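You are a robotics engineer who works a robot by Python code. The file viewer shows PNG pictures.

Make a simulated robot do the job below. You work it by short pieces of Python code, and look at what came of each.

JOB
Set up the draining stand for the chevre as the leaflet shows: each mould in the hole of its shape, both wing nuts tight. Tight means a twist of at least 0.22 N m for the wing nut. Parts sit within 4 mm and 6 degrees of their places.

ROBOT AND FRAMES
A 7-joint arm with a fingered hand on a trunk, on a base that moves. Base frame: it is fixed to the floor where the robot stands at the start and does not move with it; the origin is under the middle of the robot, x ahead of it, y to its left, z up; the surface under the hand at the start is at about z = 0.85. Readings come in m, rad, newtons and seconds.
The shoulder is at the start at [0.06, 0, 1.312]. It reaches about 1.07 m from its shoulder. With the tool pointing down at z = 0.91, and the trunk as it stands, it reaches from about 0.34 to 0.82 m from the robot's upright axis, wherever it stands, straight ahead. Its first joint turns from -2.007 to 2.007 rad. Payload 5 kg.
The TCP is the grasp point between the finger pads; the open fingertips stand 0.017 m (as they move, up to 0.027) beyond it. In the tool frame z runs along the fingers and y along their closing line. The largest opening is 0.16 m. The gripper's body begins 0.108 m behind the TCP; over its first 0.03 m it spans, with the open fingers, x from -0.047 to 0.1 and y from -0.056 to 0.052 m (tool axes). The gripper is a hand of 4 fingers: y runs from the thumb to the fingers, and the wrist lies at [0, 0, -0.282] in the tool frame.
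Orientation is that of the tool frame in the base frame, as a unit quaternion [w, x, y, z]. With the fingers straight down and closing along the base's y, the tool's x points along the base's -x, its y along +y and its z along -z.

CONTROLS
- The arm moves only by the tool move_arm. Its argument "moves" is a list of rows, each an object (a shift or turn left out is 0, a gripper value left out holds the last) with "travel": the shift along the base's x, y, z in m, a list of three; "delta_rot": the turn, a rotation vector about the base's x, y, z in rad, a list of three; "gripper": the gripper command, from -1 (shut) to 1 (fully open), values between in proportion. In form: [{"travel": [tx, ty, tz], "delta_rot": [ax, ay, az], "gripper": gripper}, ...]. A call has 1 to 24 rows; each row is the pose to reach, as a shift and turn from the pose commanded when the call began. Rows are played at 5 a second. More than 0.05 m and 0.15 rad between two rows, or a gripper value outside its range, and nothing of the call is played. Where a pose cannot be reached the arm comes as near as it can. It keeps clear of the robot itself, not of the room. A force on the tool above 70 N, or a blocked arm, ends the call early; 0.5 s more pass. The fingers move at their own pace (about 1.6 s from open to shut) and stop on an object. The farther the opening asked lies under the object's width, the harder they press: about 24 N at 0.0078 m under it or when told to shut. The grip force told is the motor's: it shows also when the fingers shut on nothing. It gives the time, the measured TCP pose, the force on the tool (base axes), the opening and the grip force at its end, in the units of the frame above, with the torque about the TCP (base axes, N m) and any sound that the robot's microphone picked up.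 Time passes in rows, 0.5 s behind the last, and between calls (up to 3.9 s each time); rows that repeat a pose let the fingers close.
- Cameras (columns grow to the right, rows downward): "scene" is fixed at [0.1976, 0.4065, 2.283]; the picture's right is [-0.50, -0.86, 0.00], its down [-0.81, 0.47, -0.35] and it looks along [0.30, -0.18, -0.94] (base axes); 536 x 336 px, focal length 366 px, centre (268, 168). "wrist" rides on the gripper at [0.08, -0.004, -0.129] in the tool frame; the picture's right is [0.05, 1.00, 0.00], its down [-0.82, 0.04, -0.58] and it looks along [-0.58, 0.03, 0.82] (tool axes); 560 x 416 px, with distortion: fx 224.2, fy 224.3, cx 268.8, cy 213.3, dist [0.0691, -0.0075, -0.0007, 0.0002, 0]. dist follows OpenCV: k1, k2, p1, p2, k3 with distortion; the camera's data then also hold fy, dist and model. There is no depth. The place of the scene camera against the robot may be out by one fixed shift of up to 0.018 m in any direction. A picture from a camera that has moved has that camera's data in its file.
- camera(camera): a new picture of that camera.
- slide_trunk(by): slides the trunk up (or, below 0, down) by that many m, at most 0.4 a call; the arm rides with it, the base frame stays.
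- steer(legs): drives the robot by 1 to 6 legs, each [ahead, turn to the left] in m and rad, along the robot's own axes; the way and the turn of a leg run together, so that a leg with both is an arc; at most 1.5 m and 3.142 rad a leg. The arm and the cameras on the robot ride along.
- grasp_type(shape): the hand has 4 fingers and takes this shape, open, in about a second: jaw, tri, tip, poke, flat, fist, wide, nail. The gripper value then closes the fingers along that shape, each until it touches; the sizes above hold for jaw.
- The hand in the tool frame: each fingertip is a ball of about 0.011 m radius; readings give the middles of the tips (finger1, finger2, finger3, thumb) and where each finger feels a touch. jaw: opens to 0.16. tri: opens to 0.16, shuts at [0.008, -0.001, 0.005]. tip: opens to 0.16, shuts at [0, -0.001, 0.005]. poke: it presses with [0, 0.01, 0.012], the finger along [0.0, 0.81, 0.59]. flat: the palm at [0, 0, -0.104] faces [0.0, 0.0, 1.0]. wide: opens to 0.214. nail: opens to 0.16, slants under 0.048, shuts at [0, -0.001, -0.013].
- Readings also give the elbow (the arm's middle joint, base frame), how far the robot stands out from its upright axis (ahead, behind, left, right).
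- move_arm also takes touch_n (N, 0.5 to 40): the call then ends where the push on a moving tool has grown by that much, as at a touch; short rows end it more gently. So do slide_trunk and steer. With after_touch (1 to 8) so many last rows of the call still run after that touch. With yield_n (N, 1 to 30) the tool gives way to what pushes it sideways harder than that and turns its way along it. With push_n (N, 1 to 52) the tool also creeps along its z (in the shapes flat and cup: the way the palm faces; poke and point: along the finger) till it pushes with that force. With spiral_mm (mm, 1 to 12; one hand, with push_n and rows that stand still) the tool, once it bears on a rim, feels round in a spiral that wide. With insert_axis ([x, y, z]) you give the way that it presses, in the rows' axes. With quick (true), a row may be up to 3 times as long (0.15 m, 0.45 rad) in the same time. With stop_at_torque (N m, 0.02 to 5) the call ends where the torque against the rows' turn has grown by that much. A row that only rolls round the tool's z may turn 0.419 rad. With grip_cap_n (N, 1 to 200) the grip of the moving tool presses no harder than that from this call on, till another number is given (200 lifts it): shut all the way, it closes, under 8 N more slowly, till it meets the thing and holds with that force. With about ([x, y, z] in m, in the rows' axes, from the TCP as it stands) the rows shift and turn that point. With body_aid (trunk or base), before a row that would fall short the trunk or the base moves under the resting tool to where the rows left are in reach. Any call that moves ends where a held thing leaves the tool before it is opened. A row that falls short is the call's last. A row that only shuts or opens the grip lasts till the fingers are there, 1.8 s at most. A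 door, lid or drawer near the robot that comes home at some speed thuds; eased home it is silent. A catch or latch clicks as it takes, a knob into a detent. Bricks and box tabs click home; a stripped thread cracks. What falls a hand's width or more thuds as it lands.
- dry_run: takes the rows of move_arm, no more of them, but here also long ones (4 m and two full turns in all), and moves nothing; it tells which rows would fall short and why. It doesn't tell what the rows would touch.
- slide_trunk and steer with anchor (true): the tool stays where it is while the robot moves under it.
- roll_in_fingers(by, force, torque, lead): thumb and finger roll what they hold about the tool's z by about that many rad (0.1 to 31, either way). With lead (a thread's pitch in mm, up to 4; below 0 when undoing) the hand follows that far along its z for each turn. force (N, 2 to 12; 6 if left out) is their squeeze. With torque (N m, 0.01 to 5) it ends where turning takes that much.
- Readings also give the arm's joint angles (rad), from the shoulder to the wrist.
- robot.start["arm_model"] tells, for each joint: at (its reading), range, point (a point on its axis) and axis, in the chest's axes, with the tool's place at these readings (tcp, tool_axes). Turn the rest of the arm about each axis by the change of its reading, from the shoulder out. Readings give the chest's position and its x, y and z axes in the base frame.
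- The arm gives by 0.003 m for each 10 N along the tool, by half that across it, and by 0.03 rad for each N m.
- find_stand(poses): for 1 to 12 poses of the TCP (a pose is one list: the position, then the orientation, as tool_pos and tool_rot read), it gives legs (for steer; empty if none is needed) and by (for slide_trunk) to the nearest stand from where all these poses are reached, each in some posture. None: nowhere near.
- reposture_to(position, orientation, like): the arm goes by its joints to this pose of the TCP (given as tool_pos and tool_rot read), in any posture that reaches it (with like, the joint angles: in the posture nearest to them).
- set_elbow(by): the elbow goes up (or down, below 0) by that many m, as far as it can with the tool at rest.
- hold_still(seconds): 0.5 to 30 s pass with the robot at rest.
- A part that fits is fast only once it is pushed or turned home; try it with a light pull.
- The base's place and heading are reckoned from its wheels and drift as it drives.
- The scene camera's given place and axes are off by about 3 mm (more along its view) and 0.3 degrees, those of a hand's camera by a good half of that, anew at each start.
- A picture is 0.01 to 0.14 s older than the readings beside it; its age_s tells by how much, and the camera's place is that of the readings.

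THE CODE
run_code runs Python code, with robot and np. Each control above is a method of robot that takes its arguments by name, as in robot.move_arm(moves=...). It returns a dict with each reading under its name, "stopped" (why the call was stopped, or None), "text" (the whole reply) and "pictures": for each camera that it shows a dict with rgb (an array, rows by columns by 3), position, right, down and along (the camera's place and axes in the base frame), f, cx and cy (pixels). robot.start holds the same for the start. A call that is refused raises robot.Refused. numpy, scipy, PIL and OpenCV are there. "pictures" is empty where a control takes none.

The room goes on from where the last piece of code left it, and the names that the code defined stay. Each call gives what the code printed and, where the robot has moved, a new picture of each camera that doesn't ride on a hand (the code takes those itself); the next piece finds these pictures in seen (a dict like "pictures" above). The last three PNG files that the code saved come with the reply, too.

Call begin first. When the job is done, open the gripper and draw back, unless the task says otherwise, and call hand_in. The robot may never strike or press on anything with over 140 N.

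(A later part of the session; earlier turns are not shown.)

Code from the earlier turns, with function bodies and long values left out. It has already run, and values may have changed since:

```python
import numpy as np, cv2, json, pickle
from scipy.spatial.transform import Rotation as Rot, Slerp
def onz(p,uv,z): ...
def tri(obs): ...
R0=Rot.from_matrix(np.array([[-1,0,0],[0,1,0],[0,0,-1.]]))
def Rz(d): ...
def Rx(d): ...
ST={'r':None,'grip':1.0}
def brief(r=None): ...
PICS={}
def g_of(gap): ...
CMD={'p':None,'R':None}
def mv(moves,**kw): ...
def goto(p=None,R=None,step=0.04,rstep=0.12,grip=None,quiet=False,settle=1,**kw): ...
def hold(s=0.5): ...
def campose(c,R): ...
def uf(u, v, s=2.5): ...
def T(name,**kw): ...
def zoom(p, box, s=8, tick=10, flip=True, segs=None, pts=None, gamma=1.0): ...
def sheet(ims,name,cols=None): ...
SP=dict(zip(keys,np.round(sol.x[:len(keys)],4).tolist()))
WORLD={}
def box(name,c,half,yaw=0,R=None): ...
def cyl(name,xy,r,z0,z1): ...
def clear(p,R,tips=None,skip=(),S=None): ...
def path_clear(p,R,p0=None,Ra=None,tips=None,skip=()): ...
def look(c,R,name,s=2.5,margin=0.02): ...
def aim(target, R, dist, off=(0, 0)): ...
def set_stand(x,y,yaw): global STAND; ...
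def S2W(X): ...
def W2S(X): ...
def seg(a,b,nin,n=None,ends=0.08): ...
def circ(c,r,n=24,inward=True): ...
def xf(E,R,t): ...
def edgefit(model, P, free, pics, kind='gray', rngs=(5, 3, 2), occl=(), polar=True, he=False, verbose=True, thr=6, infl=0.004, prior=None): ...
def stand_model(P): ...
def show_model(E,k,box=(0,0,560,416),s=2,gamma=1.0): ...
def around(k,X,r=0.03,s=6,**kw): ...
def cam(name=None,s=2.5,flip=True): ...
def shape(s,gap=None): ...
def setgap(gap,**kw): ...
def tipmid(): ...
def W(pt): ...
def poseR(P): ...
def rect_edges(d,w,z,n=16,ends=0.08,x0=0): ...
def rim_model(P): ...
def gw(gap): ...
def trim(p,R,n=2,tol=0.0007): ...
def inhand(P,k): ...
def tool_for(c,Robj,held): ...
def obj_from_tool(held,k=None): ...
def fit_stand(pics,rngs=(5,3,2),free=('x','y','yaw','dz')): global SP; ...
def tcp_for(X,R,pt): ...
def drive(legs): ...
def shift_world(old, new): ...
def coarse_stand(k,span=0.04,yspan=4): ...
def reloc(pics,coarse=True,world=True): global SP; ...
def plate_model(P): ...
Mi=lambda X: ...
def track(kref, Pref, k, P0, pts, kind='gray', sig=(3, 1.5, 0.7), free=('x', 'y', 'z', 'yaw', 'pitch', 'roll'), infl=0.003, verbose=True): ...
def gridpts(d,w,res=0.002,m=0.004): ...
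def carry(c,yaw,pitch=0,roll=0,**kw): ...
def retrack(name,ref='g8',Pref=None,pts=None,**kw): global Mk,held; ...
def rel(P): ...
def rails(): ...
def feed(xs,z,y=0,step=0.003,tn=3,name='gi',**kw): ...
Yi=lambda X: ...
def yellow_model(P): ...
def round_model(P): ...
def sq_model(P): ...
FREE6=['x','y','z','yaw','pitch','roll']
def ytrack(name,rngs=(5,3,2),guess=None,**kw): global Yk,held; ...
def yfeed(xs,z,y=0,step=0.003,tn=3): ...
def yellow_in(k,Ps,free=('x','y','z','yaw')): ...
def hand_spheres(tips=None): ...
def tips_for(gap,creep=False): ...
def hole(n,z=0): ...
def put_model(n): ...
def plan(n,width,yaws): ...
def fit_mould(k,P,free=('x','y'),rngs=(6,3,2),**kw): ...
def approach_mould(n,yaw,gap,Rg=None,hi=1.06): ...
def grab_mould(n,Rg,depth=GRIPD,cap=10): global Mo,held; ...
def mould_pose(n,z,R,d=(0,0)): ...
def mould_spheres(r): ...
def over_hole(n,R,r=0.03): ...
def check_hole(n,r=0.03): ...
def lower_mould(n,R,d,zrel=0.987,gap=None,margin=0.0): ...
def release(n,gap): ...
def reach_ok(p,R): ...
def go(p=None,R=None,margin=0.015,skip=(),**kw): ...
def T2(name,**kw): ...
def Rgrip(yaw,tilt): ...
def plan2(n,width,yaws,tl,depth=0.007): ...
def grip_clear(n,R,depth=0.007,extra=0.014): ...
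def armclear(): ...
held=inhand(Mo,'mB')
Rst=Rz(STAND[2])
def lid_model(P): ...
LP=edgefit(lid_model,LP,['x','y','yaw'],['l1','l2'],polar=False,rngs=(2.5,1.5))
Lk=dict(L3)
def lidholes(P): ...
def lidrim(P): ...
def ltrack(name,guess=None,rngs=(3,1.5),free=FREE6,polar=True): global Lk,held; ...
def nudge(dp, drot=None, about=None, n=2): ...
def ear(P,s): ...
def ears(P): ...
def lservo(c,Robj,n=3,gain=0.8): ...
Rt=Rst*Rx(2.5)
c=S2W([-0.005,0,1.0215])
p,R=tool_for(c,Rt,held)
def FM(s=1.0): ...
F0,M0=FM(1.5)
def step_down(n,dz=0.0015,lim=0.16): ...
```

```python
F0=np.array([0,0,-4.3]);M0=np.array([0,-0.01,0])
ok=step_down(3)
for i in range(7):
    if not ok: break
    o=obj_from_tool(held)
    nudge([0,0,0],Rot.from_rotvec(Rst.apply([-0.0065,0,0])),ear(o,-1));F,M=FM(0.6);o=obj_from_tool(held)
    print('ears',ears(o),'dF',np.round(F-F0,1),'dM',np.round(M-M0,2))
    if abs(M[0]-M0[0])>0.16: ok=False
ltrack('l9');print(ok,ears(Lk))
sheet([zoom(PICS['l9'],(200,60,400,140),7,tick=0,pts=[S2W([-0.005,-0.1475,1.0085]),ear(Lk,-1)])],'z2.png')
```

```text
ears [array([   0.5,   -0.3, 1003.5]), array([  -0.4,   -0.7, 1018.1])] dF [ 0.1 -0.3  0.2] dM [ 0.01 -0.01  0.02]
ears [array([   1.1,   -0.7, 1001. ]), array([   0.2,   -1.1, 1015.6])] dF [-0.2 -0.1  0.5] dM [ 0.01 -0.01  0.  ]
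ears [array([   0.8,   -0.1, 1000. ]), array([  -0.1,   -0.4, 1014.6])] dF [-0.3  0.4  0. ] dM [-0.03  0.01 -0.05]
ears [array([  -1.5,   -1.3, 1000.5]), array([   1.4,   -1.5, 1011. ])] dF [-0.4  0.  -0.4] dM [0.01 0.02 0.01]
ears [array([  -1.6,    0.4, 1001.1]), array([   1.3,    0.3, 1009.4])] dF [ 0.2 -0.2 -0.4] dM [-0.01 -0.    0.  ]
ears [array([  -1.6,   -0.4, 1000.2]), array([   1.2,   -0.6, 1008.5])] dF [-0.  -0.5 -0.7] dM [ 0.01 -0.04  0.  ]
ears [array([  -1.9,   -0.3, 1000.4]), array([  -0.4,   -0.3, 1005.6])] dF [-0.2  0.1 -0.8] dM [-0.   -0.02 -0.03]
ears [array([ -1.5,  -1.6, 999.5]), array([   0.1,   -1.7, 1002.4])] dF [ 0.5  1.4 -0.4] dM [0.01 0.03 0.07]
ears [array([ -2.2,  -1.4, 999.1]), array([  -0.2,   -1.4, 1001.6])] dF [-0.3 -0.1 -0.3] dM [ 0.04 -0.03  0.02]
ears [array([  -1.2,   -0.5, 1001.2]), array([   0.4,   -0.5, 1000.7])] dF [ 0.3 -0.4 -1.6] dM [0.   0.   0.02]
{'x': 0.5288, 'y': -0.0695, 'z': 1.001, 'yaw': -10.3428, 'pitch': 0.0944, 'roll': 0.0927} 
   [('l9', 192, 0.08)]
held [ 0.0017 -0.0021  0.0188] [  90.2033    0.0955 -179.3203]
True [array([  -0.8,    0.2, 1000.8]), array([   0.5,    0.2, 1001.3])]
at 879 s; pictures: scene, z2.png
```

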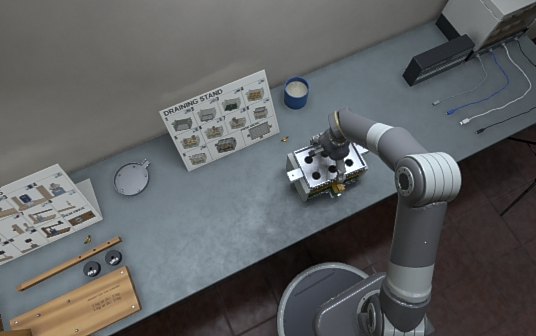

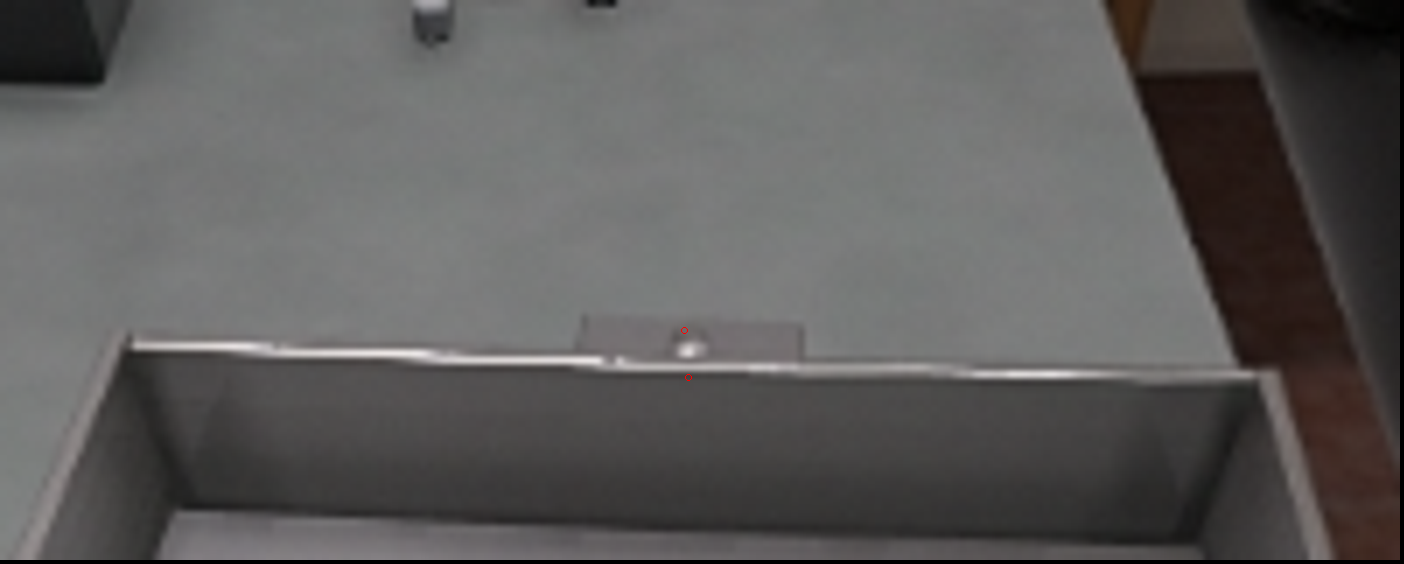

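```python
import inspect
brief()
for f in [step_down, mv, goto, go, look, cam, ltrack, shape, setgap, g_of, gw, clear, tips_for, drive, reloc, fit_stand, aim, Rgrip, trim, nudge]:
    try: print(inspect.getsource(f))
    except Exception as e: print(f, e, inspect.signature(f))
print(CMD, F0)
print([ (w[0] if isinstance(w,(list,tuple)) else w) for w in WORLD])
```

```text
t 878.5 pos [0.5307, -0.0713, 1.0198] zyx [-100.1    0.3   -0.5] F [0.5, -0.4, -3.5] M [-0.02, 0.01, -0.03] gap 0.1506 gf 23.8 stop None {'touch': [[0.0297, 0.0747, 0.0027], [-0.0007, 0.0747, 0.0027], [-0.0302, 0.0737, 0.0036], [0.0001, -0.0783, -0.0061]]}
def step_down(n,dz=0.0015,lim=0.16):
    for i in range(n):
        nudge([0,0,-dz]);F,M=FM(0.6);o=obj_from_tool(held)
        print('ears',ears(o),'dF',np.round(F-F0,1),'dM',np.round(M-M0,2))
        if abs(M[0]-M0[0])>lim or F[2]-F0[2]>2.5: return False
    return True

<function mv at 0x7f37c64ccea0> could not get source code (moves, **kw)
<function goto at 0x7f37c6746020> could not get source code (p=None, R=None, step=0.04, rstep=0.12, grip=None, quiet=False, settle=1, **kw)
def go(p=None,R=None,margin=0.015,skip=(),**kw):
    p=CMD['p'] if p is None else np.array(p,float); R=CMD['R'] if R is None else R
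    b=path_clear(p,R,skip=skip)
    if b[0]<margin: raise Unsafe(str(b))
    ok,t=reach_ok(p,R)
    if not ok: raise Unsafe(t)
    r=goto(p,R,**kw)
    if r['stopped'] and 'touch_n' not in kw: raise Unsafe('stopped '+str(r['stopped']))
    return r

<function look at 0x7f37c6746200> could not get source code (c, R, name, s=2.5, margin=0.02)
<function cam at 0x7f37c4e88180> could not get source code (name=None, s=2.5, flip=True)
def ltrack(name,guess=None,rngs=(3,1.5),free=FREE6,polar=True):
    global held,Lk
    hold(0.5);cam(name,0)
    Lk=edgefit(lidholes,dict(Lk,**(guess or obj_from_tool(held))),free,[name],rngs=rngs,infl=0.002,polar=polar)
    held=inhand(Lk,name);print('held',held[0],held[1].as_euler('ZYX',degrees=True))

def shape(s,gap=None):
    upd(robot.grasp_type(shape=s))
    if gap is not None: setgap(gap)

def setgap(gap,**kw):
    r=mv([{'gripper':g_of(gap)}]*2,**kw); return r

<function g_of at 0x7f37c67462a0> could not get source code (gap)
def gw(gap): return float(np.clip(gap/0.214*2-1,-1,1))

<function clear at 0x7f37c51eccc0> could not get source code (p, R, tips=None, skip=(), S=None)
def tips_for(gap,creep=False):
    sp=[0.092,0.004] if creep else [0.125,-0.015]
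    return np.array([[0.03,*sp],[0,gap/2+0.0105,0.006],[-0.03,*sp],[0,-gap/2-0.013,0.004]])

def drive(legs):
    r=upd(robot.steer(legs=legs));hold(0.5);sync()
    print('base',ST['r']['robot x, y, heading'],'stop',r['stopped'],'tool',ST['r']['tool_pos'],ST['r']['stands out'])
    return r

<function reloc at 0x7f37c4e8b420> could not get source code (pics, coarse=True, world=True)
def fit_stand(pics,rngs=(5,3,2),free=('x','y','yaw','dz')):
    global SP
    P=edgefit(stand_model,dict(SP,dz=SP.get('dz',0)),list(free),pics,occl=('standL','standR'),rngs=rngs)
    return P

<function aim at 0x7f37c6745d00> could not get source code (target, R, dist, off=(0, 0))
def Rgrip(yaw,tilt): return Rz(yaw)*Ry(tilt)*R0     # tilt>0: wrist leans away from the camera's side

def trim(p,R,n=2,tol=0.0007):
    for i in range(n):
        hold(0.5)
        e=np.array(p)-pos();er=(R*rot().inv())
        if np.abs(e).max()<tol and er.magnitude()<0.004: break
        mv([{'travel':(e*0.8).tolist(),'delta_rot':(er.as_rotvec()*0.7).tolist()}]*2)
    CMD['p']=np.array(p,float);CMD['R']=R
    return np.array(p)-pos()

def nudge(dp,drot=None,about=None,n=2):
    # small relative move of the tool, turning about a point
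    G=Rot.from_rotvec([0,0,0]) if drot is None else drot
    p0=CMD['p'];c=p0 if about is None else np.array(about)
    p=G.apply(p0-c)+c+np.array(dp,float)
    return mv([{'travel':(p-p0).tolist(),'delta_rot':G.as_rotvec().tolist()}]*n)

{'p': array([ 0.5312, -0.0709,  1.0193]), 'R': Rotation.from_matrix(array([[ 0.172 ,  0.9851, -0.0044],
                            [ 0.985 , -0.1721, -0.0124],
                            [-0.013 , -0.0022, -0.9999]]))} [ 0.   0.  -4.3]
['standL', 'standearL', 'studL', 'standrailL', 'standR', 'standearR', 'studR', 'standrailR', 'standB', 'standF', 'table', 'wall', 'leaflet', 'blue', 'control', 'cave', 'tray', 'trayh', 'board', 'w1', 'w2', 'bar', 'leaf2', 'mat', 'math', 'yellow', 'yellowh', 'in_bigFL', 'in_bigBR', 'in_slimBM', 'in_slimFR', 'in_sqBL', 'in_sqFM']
at 879 s; pictures: none, as the robot has not moved
```

```python
ok=step_down(7)
print(ok);brief()
cam('lid_dn',2.5)
```

```text
ears [array([ -0.2,   1.2, 998.5]), array([  1.1,   1.2, 999. ])] dF [ 1.  -0.2 -0.7] dM [-0.01 -0.01  0.05]
ears [array([ -1.2,   0.7, 997.7]), array([  0.1,   0.7, 998.2])] dF [-0.3 -0.6 -1.1] dM [-0.01 -0.01 -0.01]
ears [array([ -0.3,   1. , 995.9]), array([  1.1,   1. , 996.4])] dF [-0.4 -0.9 -0.4] dM [0.02 0.02 0.01]
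ears [array([  0.1,   0. , 995. ]), array([  1.5,   0. , 996.3])] dF [-0.4 -0.2  1.6] dM [ 0.   -0.01  0.03]
ears [array([ -0.2,   1.1, 993.9]), array([  1.2,   1.1, 995.2])] dF [0.5 0.3 6.4] dM [ 0.02 -0.02 -0.02]
False
t 884.5 pos [0.5315, -0.0706, 1.0133] zyx [-100.1    0.3   -0.4] F [0.5, 0.2, 2.1] M [0.01, -0.03, -0.02] gap 0.1487 gf 24.1 stop None {'touch': [[0.0301, 0.0735, 0.0026], [0.0003, 0.0739, 0.0029], [-0.0306, 0.0738, 0.0038], [0.0006, -0.0783, -0.0071]]}
at 885 s; pictures: scene, lid_dn.png
```

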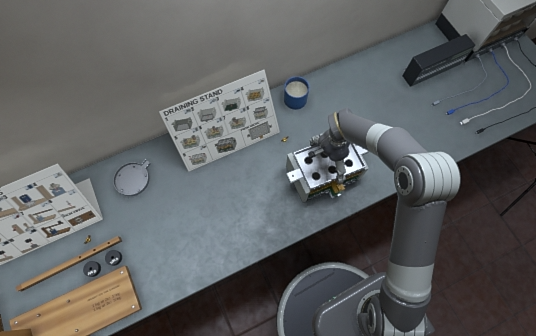

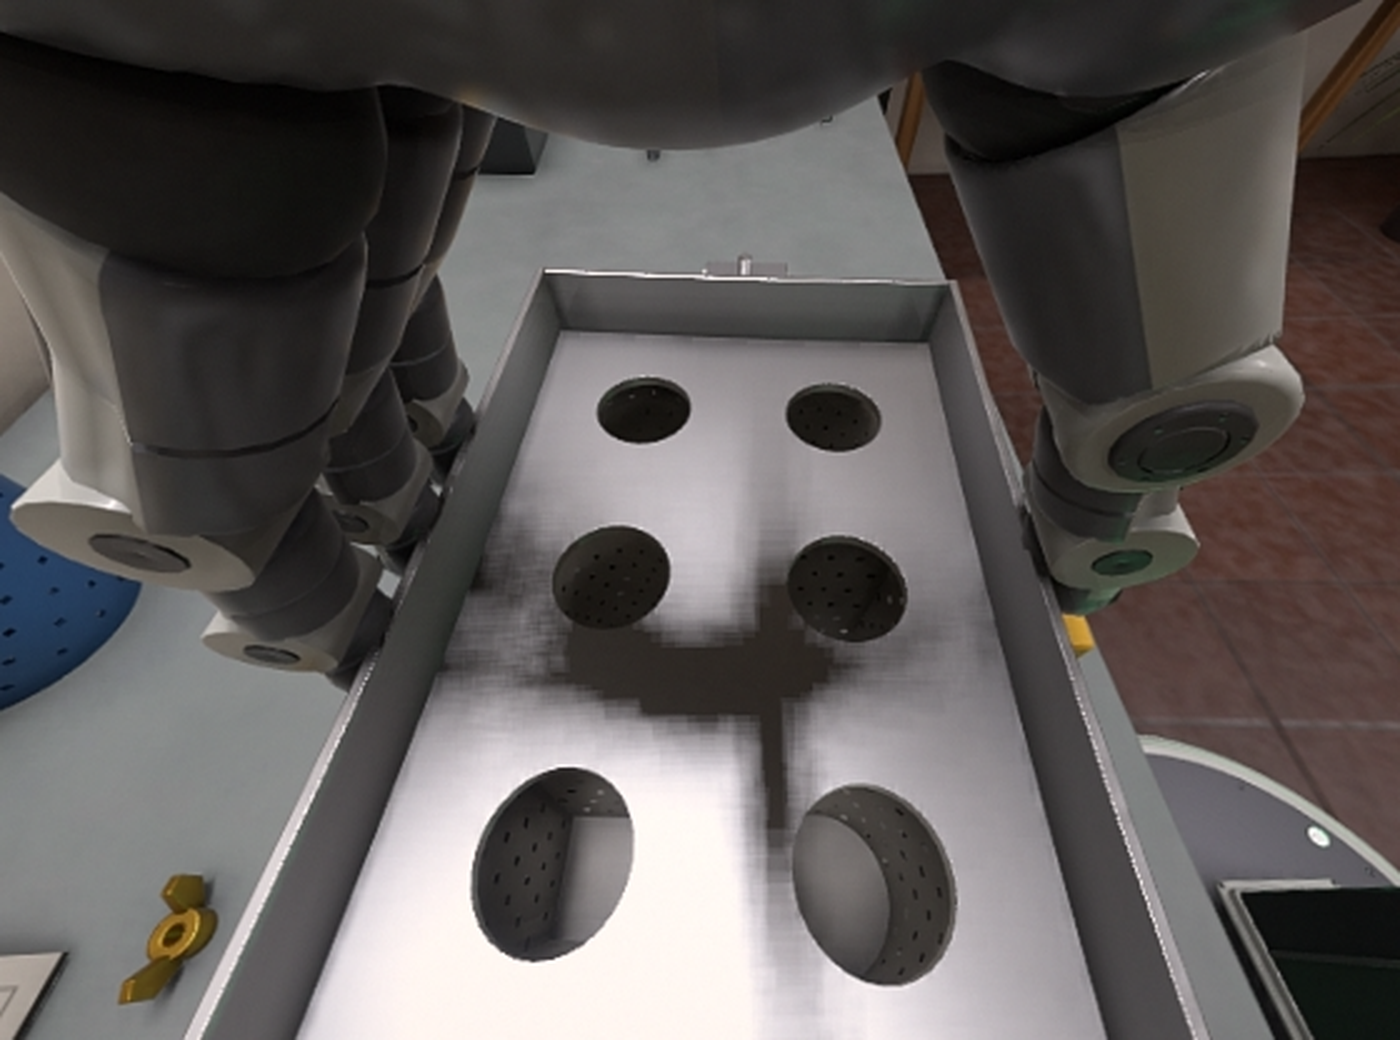

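```python
mv([{'gripper':gw(0.158)}]*2);brief()
mv([{'gripper':gw(0.172)}]*3);brief()
goto(CMD['p']+[0,0,0.03],step=0.01);brief()
goto(CMD['p']+[0,0,0.08]);brief()
cam('lid_up',2.5)
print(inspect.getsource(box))
print(WORLD['standL'] if isinstance(WORLD,dict) else WORLD[0])
```

```text
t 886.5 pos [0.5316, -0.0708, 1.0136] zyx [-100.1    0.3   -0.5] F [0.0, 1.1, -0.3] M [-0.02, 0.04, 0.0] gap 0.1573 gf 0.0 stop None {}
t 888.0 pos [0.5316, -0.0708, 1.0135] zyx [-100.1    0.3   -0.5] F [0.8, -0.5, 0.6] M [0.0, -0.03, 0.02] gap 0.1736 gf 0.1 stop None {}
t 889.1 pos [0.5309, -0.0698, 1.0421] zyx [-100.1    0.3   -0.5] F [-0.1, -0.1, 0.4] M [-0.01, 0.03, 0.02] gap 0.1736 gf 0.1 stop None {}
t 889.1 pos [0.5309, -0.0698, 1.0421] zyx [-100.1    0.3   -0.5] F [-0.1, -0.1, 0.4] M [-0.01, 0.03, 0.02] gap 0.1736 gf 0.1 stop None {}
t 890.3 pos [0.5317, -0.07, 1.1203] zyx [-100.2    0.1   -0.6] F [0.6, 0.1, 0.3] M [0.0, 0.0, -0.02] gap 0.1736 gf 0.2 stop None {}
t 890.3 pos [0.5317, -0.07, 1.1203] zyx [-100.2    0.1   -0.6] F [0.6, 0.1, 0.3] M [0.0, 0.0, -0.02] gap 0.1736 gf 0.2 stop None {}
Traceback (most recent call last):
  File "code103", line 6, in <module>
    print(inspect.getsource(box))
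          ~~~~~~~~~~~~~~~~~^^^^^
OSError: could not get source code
at 890 s; pictures: scene, lid_up.png
```

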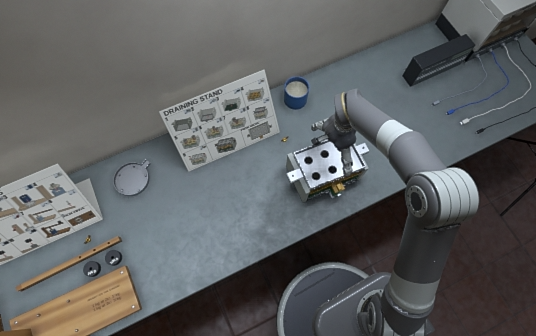

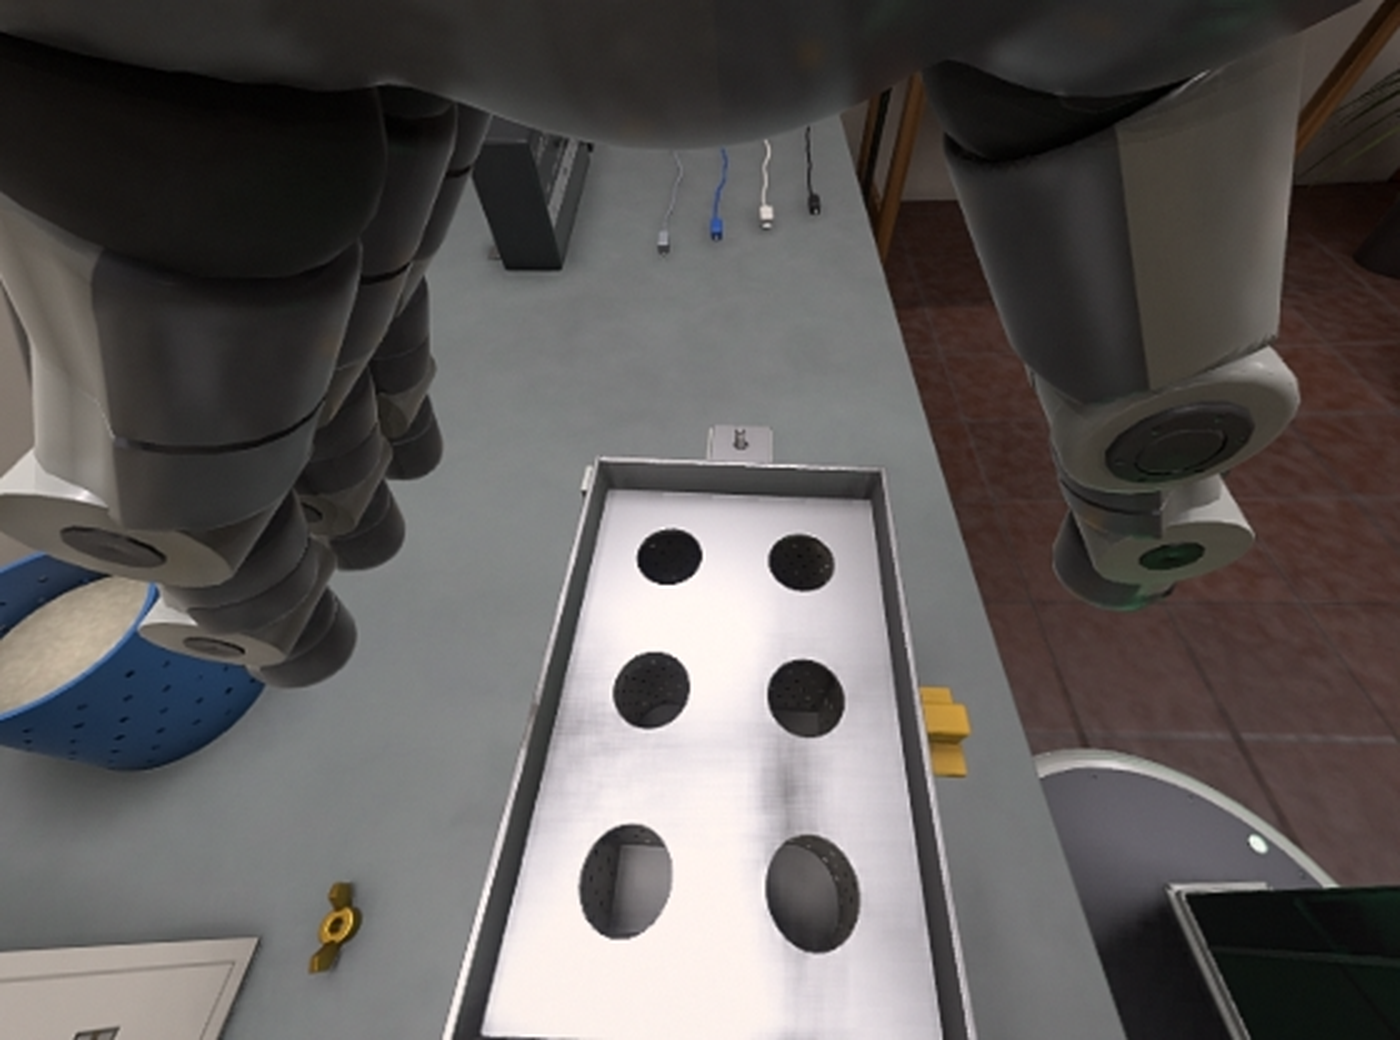

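```python
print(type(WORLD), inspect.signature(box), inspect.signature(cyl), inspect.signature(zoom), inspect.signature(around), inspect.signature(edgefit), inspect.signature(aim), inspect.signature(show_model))
print(WORLD['standL'], WORLD['studL'], WORLD['standearL'], WORLD['leaflet'], WORLD['blue'])
box('lid',S2W([-0.005,0,1.005]),[0.0763,0.112,0.014],STAND[2])
print(WORLD['lid'])
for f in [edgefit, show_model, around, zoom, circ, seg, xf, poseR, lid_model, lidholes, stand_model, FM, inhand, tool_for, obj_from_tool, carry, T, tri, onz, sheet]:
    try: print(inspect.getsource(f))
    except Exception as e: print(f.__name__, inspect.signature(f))
print(ST['r'].keys()); print(ST['r']['text'])
```

```text
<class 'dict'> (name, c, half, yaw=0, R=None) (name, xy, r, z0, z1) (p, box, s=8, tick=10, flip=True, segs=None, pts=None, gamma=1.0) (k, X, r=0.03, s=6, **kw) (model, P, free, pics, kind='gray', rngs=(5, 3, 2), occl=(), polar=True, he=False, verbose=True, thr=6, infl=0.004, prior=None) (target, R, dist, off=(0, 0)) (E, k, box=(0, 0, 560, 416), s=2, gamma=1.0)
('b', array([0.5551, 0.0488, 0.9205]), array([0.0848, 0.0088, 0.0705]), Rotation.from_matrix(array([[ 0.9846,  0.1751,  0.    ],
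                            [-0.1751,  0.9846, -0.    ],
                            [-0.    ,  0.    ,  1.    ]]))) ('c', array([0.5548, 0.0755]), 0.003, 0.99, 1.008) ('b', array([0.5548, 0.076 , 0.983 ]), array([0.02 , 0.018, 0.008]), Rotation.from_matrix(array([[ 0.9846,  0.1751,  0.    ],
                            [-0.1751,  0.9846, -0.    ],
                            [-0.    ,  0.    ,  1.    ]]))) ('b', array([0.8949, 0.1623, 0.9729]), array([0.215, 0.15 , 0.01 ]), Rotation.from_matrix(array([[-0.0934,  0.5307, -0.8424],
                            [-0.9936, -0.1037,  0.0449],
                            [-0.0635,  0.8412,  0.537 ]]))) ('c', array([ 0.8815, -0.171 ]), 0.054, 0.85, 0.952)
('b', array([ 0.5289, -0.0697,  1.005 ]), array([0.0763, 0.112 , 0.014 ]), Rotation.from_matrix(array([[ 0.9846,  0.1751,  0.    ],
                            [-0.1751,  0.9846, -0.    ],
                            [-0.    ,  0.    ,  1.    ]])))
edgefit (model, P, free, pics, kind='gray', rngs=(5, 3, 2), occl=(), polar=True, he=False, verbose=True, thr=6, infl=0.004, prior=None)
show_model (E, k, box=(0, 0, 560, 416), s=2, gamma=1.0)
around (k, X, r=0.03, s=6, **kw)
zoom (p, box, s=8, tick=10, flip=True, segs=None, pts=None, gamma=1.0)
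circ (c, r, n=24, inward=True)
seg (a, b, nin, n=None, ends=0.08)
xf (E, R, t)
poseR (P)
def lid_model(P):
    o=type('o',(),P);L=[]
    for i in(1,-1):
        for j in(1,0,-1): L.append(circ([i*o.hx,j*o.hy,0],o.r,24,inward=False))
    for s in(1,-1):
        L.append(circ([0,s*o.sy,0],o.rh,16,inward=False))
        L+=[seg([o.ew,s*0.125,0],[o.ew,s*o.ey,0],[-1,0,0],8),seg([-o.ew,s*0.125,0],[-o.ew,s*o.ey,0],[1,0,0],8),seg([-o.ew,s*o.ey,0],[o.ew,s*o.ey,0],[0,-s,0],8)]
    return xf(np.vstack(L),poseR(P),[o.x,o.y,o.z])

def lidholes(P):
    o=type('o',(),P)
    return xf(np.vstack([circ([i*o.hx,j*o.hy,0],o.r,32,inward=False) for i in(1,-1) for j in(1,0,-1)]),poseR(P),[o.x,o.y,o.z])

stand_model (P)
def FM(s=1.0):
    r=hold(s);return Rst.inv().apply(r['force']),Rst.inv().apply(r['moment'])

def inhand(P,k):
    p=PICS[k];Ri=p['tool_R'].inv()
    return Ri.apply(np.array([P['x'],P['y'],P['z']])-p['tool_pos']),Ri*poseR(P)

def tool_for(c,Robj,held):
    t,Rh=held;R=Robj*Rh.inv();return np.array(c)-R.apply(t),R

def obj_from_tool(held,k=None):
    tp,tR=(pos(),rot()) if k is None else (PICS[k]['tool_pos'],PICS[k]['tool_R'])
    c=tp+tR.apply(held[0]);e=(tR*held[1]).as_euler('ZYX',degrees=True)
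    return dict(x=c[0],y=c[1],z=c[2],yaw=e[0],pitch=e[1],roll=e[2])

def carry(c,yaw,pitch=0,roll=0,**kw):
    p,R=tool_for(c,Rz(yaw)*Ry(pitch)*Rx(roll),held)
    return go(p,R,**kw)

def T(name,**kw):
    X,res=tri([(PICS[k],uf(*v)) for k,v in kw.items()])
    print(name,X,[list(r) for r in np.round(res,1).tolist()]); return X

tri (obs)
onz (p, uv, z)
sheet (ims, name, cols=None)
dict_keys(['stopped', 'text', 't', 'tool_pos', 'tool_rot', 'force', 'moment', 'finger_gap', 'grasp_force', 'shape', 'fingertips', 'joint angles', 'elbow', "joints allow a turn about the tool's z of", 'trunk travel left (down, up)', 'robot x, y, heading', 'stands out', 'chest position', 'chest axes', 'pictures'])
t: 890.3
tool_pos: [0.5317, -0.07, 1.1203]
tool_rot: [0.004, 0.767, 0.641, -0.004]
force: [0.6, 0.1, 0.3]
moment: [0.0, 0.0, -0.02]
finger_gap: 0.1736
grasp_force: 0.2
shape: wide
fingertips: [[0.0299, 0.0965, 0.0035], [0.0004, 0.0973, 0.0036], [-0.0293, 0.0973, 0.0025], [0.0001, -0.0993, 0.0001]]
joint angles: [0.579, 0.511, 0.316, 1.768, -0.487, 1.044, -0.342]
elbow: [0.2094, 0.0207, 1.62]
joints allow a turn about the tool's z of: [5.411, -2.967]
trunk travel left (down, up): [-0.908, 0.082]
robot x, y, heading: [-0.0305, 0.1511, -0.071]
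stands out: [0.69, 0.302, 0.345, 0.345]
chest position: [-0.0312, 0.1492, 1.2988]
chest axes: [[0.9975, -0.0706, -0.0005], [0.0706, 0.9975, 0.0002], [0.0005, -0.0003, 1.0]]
at 890 s; pictures: none, as the robot has not moved
```

```python
N1=onz(PICS['lid_up'],uf(337,925,2.5),0.859);print(N1)
stL=S2W([-0.005,0.1475,1.008]);stR=S2W([-0.005,-0.1475,1.008])
mv([{'gripper':1}]*3)
go(S2W([0,0.10,1.07]),Rz(-100)*R0,margin=0.01);hold(0.5);cam('earL1',0)
go(S2W([0,0.1475,1.05]),Rz(-100)*R0,margin=0.01);hold(0.5);cam('earL2',2.5)
sheet([around('earL1',stL,0.035,6),around('earL2',stL,0.035,6)],'earL')
```

```text
[ 0.7467 -0.0212  0.859 ]
t 892.7 pos [0.5514, 0.0283, 1.0712] zyx [-100.2    0.    -0. ] F [-0.3, 0.1, 0.6] M [0.04, 0.0, -0.01] gap 0.2129 gf 0.0 stop None {}
t 893.9 pos [0.5574, 0.0753, 1.0494] zyx [-100.3    0.    -0.2] F [-0.4, -0.5, -0.8] M [-0.03, 0.03, 0.0] gap 0.2129 gf 0.1 stop None {}
Traceback (most recent call last):
  File "code105", line 6, in <module>
    sheet([around('earL1',stL,0.035,6),around('earL2',stL,0.035,6)],'earL')
    ~~~~~^^^^^^^^^^^^^^^^^^^^^^^^^^^^^^^^^^^^^^^^^^^^^^^^^^^^^^^^^^^^^^^^^^
AttributeError: 'tuple' object has no attribute 'width'
at 894 s; pictures: scene, earL2.png
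```

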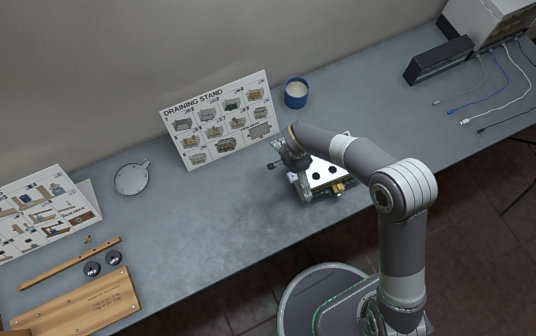

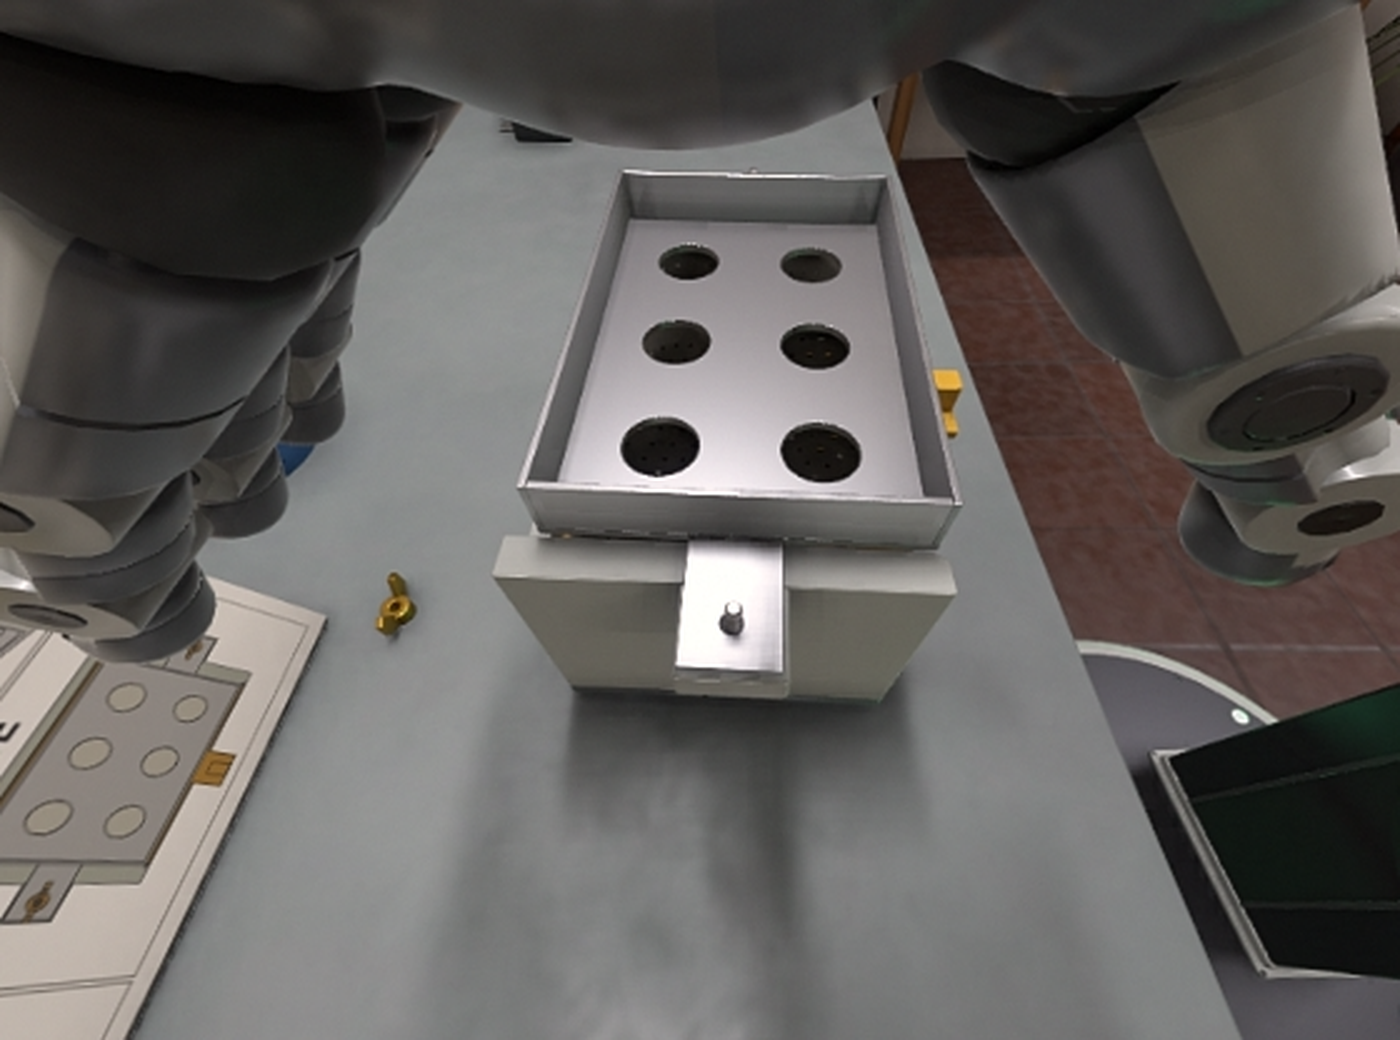

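```python
a=around('earL1',stL,0.035,6);print([type(x) for x in a],a[1:])
def A(k,X,r=0.03,s=8,**kw): 
    a=around(k,X,r,s,**kw); 
    return a[0]
sheet([A('earL1',stL,0.03,8),A('earL2',stL,0.03,8),A('earL1',N1,0.03,12),A('lid_dn',N1,0.03,10)],'earL',2)
print(PICS['earL1'].keys())
```

```text
[<class 'numpy.float64'>, <class 'numpy.float64'>, <class 'numpy.float64'>, <class 'numpy.float64'>] (np.float64(268.24459507005173), np.float64(337.3680573672774), np.float64(358.67021286796074))
Traceback (most recent call last):
  File "code106", line 5, in <module>
    sheet([A('earL1',stL,0.03,8),A('earL2',stL,0.03,8),A('earL1',N1,0.03,12),A('lid_dn',N1,0.03,10)],'earL',2)
    ~~~~~^^^^^^^^^^^^^^^^^^^^^^^^^^^^^^^^^^^^^^^^^^^^^^^^^^^^^^^^^^^^^^^^^^^^^^^^^^^^^^^^^^^^^^^^^^^^^^^^^^^^^
AttributeError: 'numpy.float64' object has no attribute 'width'
at 894 s; pictures: none, as the robot has not moved
```

```python
def A(k,X,r=0.03,size=600,**kw):
    b=around(k,X,r); b=[int(round(v)) for v in b]
    s=max(1,size/(b[2]-b[0]))
    return zoom(PICS[k],b,s=int(round(s)),**kw)
sheet([A('earL1',stL,0.03),A('earL2',stL,0.03),A('earL1',N1,0.03),A('lid_dn',N1,0.03)],'earL',2)
print(PICS['earL1'].keys())
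```

```text
Traceback (most recent call last):
  File "code107", line 5, in <module>
    sheet([A('earL1',stL,0.03),A('earL2',stL,0.03),A('earL1',N1,0.03),A('lid_dn',N1,0.03)],'earL',2)
    ~~~~~^^^^^^^^^^^^^^^^^^^^^^^^^^^^^^^^^^^^^^^^^^^^^^^^^^^^^^^^^^^^^^^^^^^^^^^^^^^^^^^^^^^^^^^^^^^
ValueError: unknown file extension:
at 894 s; pictures: none, as the robot has not moved
```

```python
sheet([A('earL1',stL,0.03),A('earL2',stL,0.03),A('earL1',N1,0.03),A('lid_dn',N1,0.03)],'earL.png',2)
print(PICS['earL1'].keys())
```

```text
dict_keys(['position', 'right', 'down', 'along', 'f', 'cx', 'cy', 'fy', 'dist', 'model', 'age_s', 'rgb', 'tool_pos', 'tool_R', 'tips', '_b', 'raw'])
at 894 s; pictures: earL.png
```

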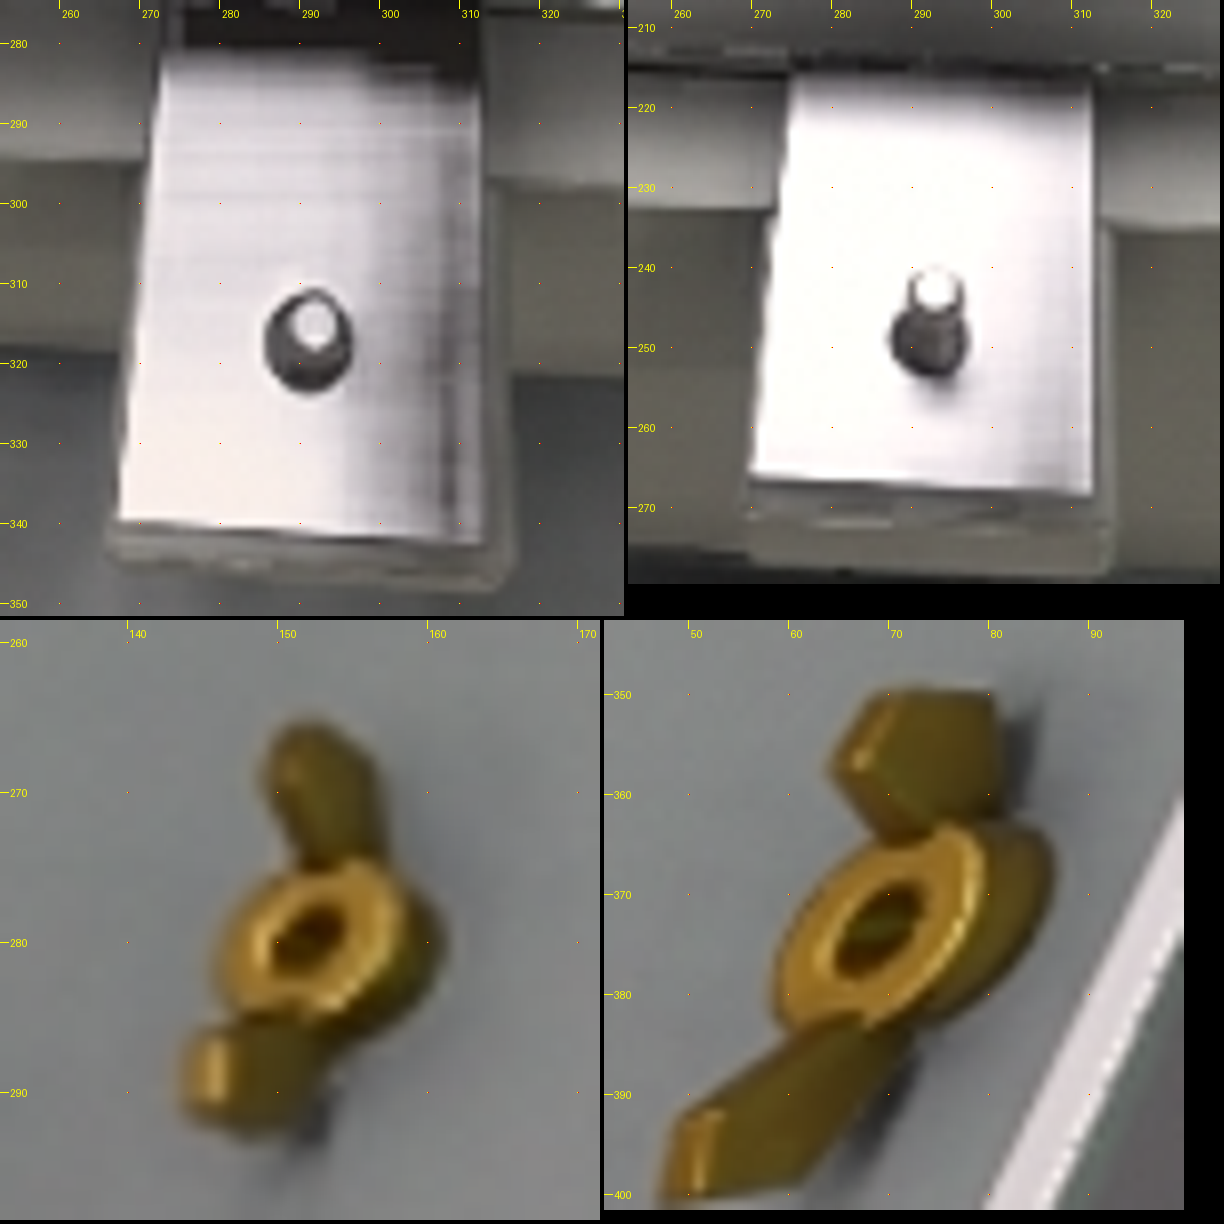

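```python
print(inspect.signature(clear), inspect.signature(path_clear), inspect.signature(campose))
go(S2W([0,0.1475,1.12]),Rz(-100)*R0,margin=0.01)
for yaw,tilt,p in [(-100,0,[0.72,0.0,0.97]),(-100,0,[0.72,-0.06,0.97]),(-10,0,[0.745,-0.02,0.95]),(-10,0,[0.76,-0.02,0.93]),(-55,0,[0.745,-0.02,0.95]),(-190,0,[0.72,-0.02,0.93]),(-145,0,[0.72,-0.02,0.95])]:
    R=Rgrip(yaw,tilt);print(yaw,p,clear(np.array(p),R),reach_ok(np.array(p),R))
```

```text
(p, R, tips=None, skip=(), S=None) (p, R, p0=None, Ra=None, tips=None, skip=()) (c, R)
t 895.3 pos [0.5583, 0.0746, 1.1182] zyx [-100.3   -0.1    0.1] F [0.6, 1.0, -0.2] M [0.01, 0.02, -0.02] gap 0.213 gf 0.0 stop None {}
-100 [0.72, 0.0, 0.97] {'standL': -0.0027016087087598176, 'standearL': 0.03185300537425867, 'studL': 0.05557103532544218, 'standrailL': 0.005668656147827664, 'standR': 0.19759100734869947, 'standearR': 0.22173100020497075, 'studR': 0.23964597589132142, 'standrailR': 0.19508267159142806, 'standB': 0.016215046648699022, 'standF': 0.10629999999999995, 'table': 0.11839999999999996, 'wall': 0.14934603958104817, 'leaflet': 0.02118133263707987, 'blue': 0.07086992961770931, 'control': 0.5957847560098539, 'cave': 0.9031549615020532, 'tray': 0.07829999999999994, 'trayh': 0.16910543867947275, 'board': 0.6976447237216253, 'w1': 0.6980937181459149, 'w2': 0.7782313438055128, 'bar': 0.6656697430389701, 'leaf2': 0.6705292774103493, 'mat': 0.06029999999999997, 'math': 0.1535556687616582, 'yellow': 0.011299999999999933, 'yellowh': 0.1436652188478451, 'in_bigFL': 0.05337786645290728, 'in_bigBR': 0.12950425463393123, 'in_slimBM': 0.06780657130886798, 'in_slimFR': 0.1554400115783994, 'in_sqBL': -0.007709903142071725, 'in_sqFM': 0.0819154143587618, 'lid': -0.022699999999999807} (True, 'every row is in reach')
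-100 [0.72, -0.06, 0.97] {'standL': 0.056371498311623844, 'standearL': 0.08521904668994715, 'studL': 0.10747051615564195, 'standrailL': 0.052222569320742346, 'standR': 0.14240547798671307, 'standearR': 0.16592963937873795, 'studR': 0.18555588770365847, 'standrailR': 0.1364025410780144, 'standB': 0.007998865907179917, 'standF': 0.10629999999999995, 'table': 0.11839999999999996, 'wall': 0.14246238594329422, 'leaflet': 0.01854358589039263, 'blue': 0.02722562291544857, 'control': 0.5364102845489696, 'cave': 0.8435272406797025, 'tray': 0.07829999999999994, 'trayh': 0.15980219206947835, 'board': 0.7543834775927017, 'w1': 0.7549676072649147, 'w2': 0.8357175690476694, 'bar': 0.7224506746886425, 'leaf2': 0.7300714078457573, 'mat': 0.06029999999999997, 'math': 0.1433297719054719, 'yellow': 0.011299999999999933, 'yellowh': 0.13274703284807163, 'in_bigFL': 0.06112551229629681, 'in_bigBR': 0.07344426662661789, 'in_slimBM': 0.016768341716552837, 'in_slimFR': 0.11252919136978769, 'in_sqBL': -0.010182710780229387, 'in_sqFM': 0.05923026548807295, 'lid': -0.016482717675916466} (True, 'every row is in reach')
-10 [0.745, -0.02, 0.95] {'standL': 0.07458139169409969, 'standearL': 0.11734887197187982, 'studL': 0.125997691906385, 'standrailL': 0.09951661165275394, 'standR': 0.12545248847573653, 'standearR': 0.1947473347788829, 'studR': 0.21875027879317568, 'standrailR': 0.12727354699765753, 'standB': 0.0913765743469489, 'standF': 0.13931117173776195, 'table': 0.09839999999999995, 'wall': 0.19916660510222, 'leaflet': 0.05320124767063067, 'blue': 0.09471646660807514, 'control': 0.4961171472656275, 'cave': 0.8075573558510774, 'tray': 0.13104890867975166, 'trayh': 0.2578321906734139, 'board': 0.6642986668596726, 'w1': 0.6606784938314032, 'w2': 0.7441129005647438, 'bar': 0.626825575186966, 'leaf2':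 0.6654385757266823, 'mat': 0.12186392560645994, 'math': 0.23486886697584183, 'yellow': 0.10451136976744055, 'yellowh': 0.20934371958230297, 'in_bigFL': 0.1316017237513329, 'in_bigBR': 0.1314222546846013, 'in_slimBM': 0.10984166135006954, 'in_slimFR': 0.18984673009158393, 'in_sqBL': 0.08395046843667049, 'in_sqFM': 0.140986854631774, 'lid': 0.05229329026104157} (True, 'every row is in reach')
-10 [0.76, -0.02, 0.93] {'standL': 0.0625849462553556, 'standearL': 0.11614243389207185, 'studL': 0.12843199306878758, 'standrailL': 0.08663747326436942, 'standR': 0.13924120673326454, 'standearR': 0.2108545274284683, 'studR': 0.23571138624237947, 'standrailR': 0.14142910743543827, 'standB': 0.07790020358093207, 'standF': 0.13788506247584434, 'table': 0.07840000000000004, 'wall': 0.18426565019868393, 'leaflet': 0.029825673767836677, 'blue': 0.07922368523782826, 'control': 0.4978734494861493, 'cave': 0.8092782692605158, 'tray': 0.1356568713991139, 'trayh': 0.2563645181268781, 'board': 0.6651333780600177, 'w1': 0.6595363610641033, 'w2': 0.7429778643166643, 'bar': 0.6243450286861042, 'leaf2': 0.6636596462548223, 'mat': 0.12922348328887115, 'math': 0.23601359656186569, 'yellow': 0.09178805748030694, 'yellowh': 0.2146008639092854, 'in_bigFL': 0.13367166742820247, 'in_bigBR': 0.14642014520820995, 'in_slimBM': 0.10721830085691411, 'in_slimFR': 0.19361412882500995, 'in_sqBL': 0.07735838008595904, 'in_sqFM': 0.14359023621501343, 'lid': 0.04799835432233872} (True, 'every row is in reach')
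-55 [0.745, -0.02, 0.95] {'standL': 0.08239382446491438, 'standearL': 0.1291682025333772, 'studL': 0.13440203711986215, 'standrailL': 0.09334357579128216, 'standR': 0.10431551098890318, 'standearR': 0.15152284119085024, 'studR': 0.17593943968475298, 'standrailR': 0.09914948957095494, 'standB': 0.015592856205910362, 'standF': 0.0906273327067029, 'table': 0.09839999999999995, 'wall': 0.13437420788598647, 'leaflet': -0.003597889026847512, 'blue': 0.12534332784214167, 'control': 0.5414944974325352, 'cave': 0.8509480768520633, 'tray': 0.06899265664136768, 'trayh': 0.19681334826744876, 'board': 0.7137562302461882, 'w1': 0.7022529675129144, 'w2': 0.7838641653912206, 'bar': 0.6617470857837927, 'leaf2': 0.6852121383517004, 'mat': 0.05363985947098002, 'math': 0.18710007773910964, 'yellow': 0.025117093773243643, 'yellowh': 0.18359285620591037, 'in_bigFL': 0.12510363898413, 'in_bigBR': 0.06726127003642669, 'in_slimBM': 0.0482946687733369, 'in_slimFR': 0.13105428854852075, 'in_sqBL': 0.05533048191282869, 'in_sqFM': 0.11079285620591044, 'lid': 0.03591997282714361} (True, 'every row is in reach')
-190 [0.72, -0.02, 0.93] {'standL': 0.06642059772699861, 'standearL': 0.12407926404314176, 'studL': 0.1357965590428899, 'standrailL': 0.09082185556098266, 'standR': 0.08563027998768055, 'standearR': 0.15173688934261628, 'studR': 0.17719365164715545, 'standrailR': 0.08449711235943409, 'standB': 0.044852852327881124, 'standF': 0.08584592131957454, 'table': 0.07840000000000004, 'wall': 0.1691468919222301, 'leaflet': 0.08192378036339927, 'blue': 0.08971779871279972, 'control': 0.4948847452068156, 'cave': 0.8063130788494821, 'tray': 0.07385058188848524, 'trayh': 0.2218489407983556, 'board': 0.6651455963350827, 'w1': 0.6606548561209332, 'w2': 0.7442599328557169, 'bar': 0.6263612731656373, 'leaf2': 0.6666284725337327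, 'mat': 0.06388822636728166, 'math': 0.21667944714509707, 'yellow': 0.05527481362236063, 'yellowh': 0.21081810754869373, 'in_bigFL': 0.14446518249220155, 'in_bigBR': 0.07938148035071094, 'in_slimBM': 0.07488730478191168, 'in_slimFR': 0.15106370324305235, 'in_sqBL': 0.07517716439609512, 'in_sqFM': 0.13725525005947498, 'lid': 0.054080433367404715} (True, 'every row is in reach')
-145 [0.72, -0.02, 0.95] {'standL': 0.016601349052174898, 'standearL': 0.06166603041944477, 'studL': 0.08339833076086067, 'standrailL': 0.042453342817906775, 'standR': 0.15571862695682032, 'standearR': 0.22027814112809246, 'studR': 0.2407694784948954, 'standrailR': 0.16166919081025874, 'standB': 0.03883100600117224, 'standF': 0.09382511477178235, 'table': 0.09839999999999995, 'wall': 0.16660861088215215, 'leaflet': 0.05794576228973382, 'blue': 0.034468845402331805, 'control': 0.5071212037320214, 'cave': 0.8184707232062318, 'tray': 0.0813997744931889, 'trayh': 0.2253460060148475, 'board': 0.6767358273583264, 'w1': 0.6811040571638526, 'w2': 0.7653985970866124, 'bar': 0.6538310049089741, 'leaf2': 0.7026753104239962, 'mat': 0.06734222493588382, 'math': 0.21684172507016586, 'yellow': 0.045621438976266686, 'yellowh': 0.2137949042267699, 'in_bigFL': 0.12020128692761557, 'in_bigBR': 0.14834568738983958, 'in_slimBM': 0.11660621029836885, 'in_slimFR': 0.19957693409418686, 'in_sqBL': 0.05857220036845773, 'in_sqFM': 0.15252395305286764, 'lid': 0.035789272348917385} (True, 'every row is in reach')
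at 895 s; pictures: scene
```

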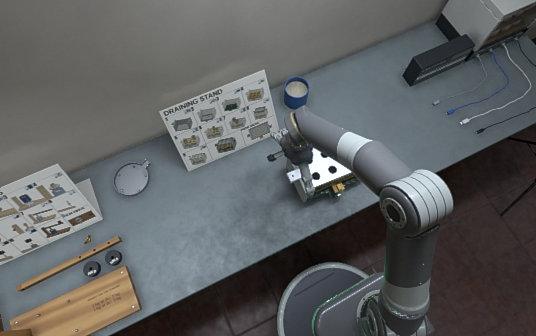

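```python
def mn(p,R,**k):
    c=clear(np.array(p,float),R,**k);n=min(c,key=c.get);return n,round(c[n],4)
Ra=Rgrip(-10,0)
go([0.66,0.0,1.12],Rgrip(-55,0))
go([0.74,-0.02,1.08],Ra)
go([0.745,-0.02,0.95],Ra);hold(0.5);cam('n1a',0)
go([0.745,-0.02,0.895],Ra);hold(0.5);cam('n1b',2.5)
go([0.72,0.04,0.905],Ra);hold(0.5);cam('n1c',0)
go([0.735,-0.08,0.905],Ra);hold(0.5);cam('n1d',0)
print(mn([0.745,-0.02,0.895],Rgrip(-10,20)),mn([0.745,-0.02,0.895],Rgrip(-10,-15)))
sheet([A(k,N1,0.03) for k in ['n1a','n1b','n1c','n1d']],'n1.png',2)
```

```text
t 897.2 pos [0.6594, 0.0007, 1.1187] zyx [-55.   -0.1   0.2] F [-0.3, 0.1, 0.3] M [-0.04, -0.01, 0.02] gap 0.213 gf 0.1 stop None {}
t 899.2 pos [0.7405, -0.0229, 1.0792] zyx [-10.    0.2   0.1] F [0.8, -0.3, -0.8] M [0.01, 0.01, -0.02] gap 0.213 gf 0.1 stop None {}
t 900.6 pos [0.7448, -0.0196, 0.9506] zyx [-10.1   0.3   0.1] F [-0.9, 0.3, 0.3] M [0.04, -0.02, -0.04] gap 0.213 gf 0.2 stop None {}
t 902.0 pos [0.7469, -0.0208, 0.8941] zyx [-10.1   0.3   0.1] F [0.5, -0.4, -0.6] M [0.01, 0.0, 0.03] gap 0.213 gf 0.1 stop None {}
Traceback (most recent call last):
  File "code110", line 8, in <module>
    go([0.72,0.04,0.905],Ra);hold(0.5);cam('n1c',0)
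    ~~^^^^^^^^^^^^^^^^^^^^^^
  File "code74", line 9, in go
    if b[0]<margin: raise Unsafe(str(b))
                    ^^^^^^^^^^^^^^^^^^^^
Unsafe: (0.0027, 'lid', np.float64(0.62))
at 902 s; pictures: scene, n1b.png
```

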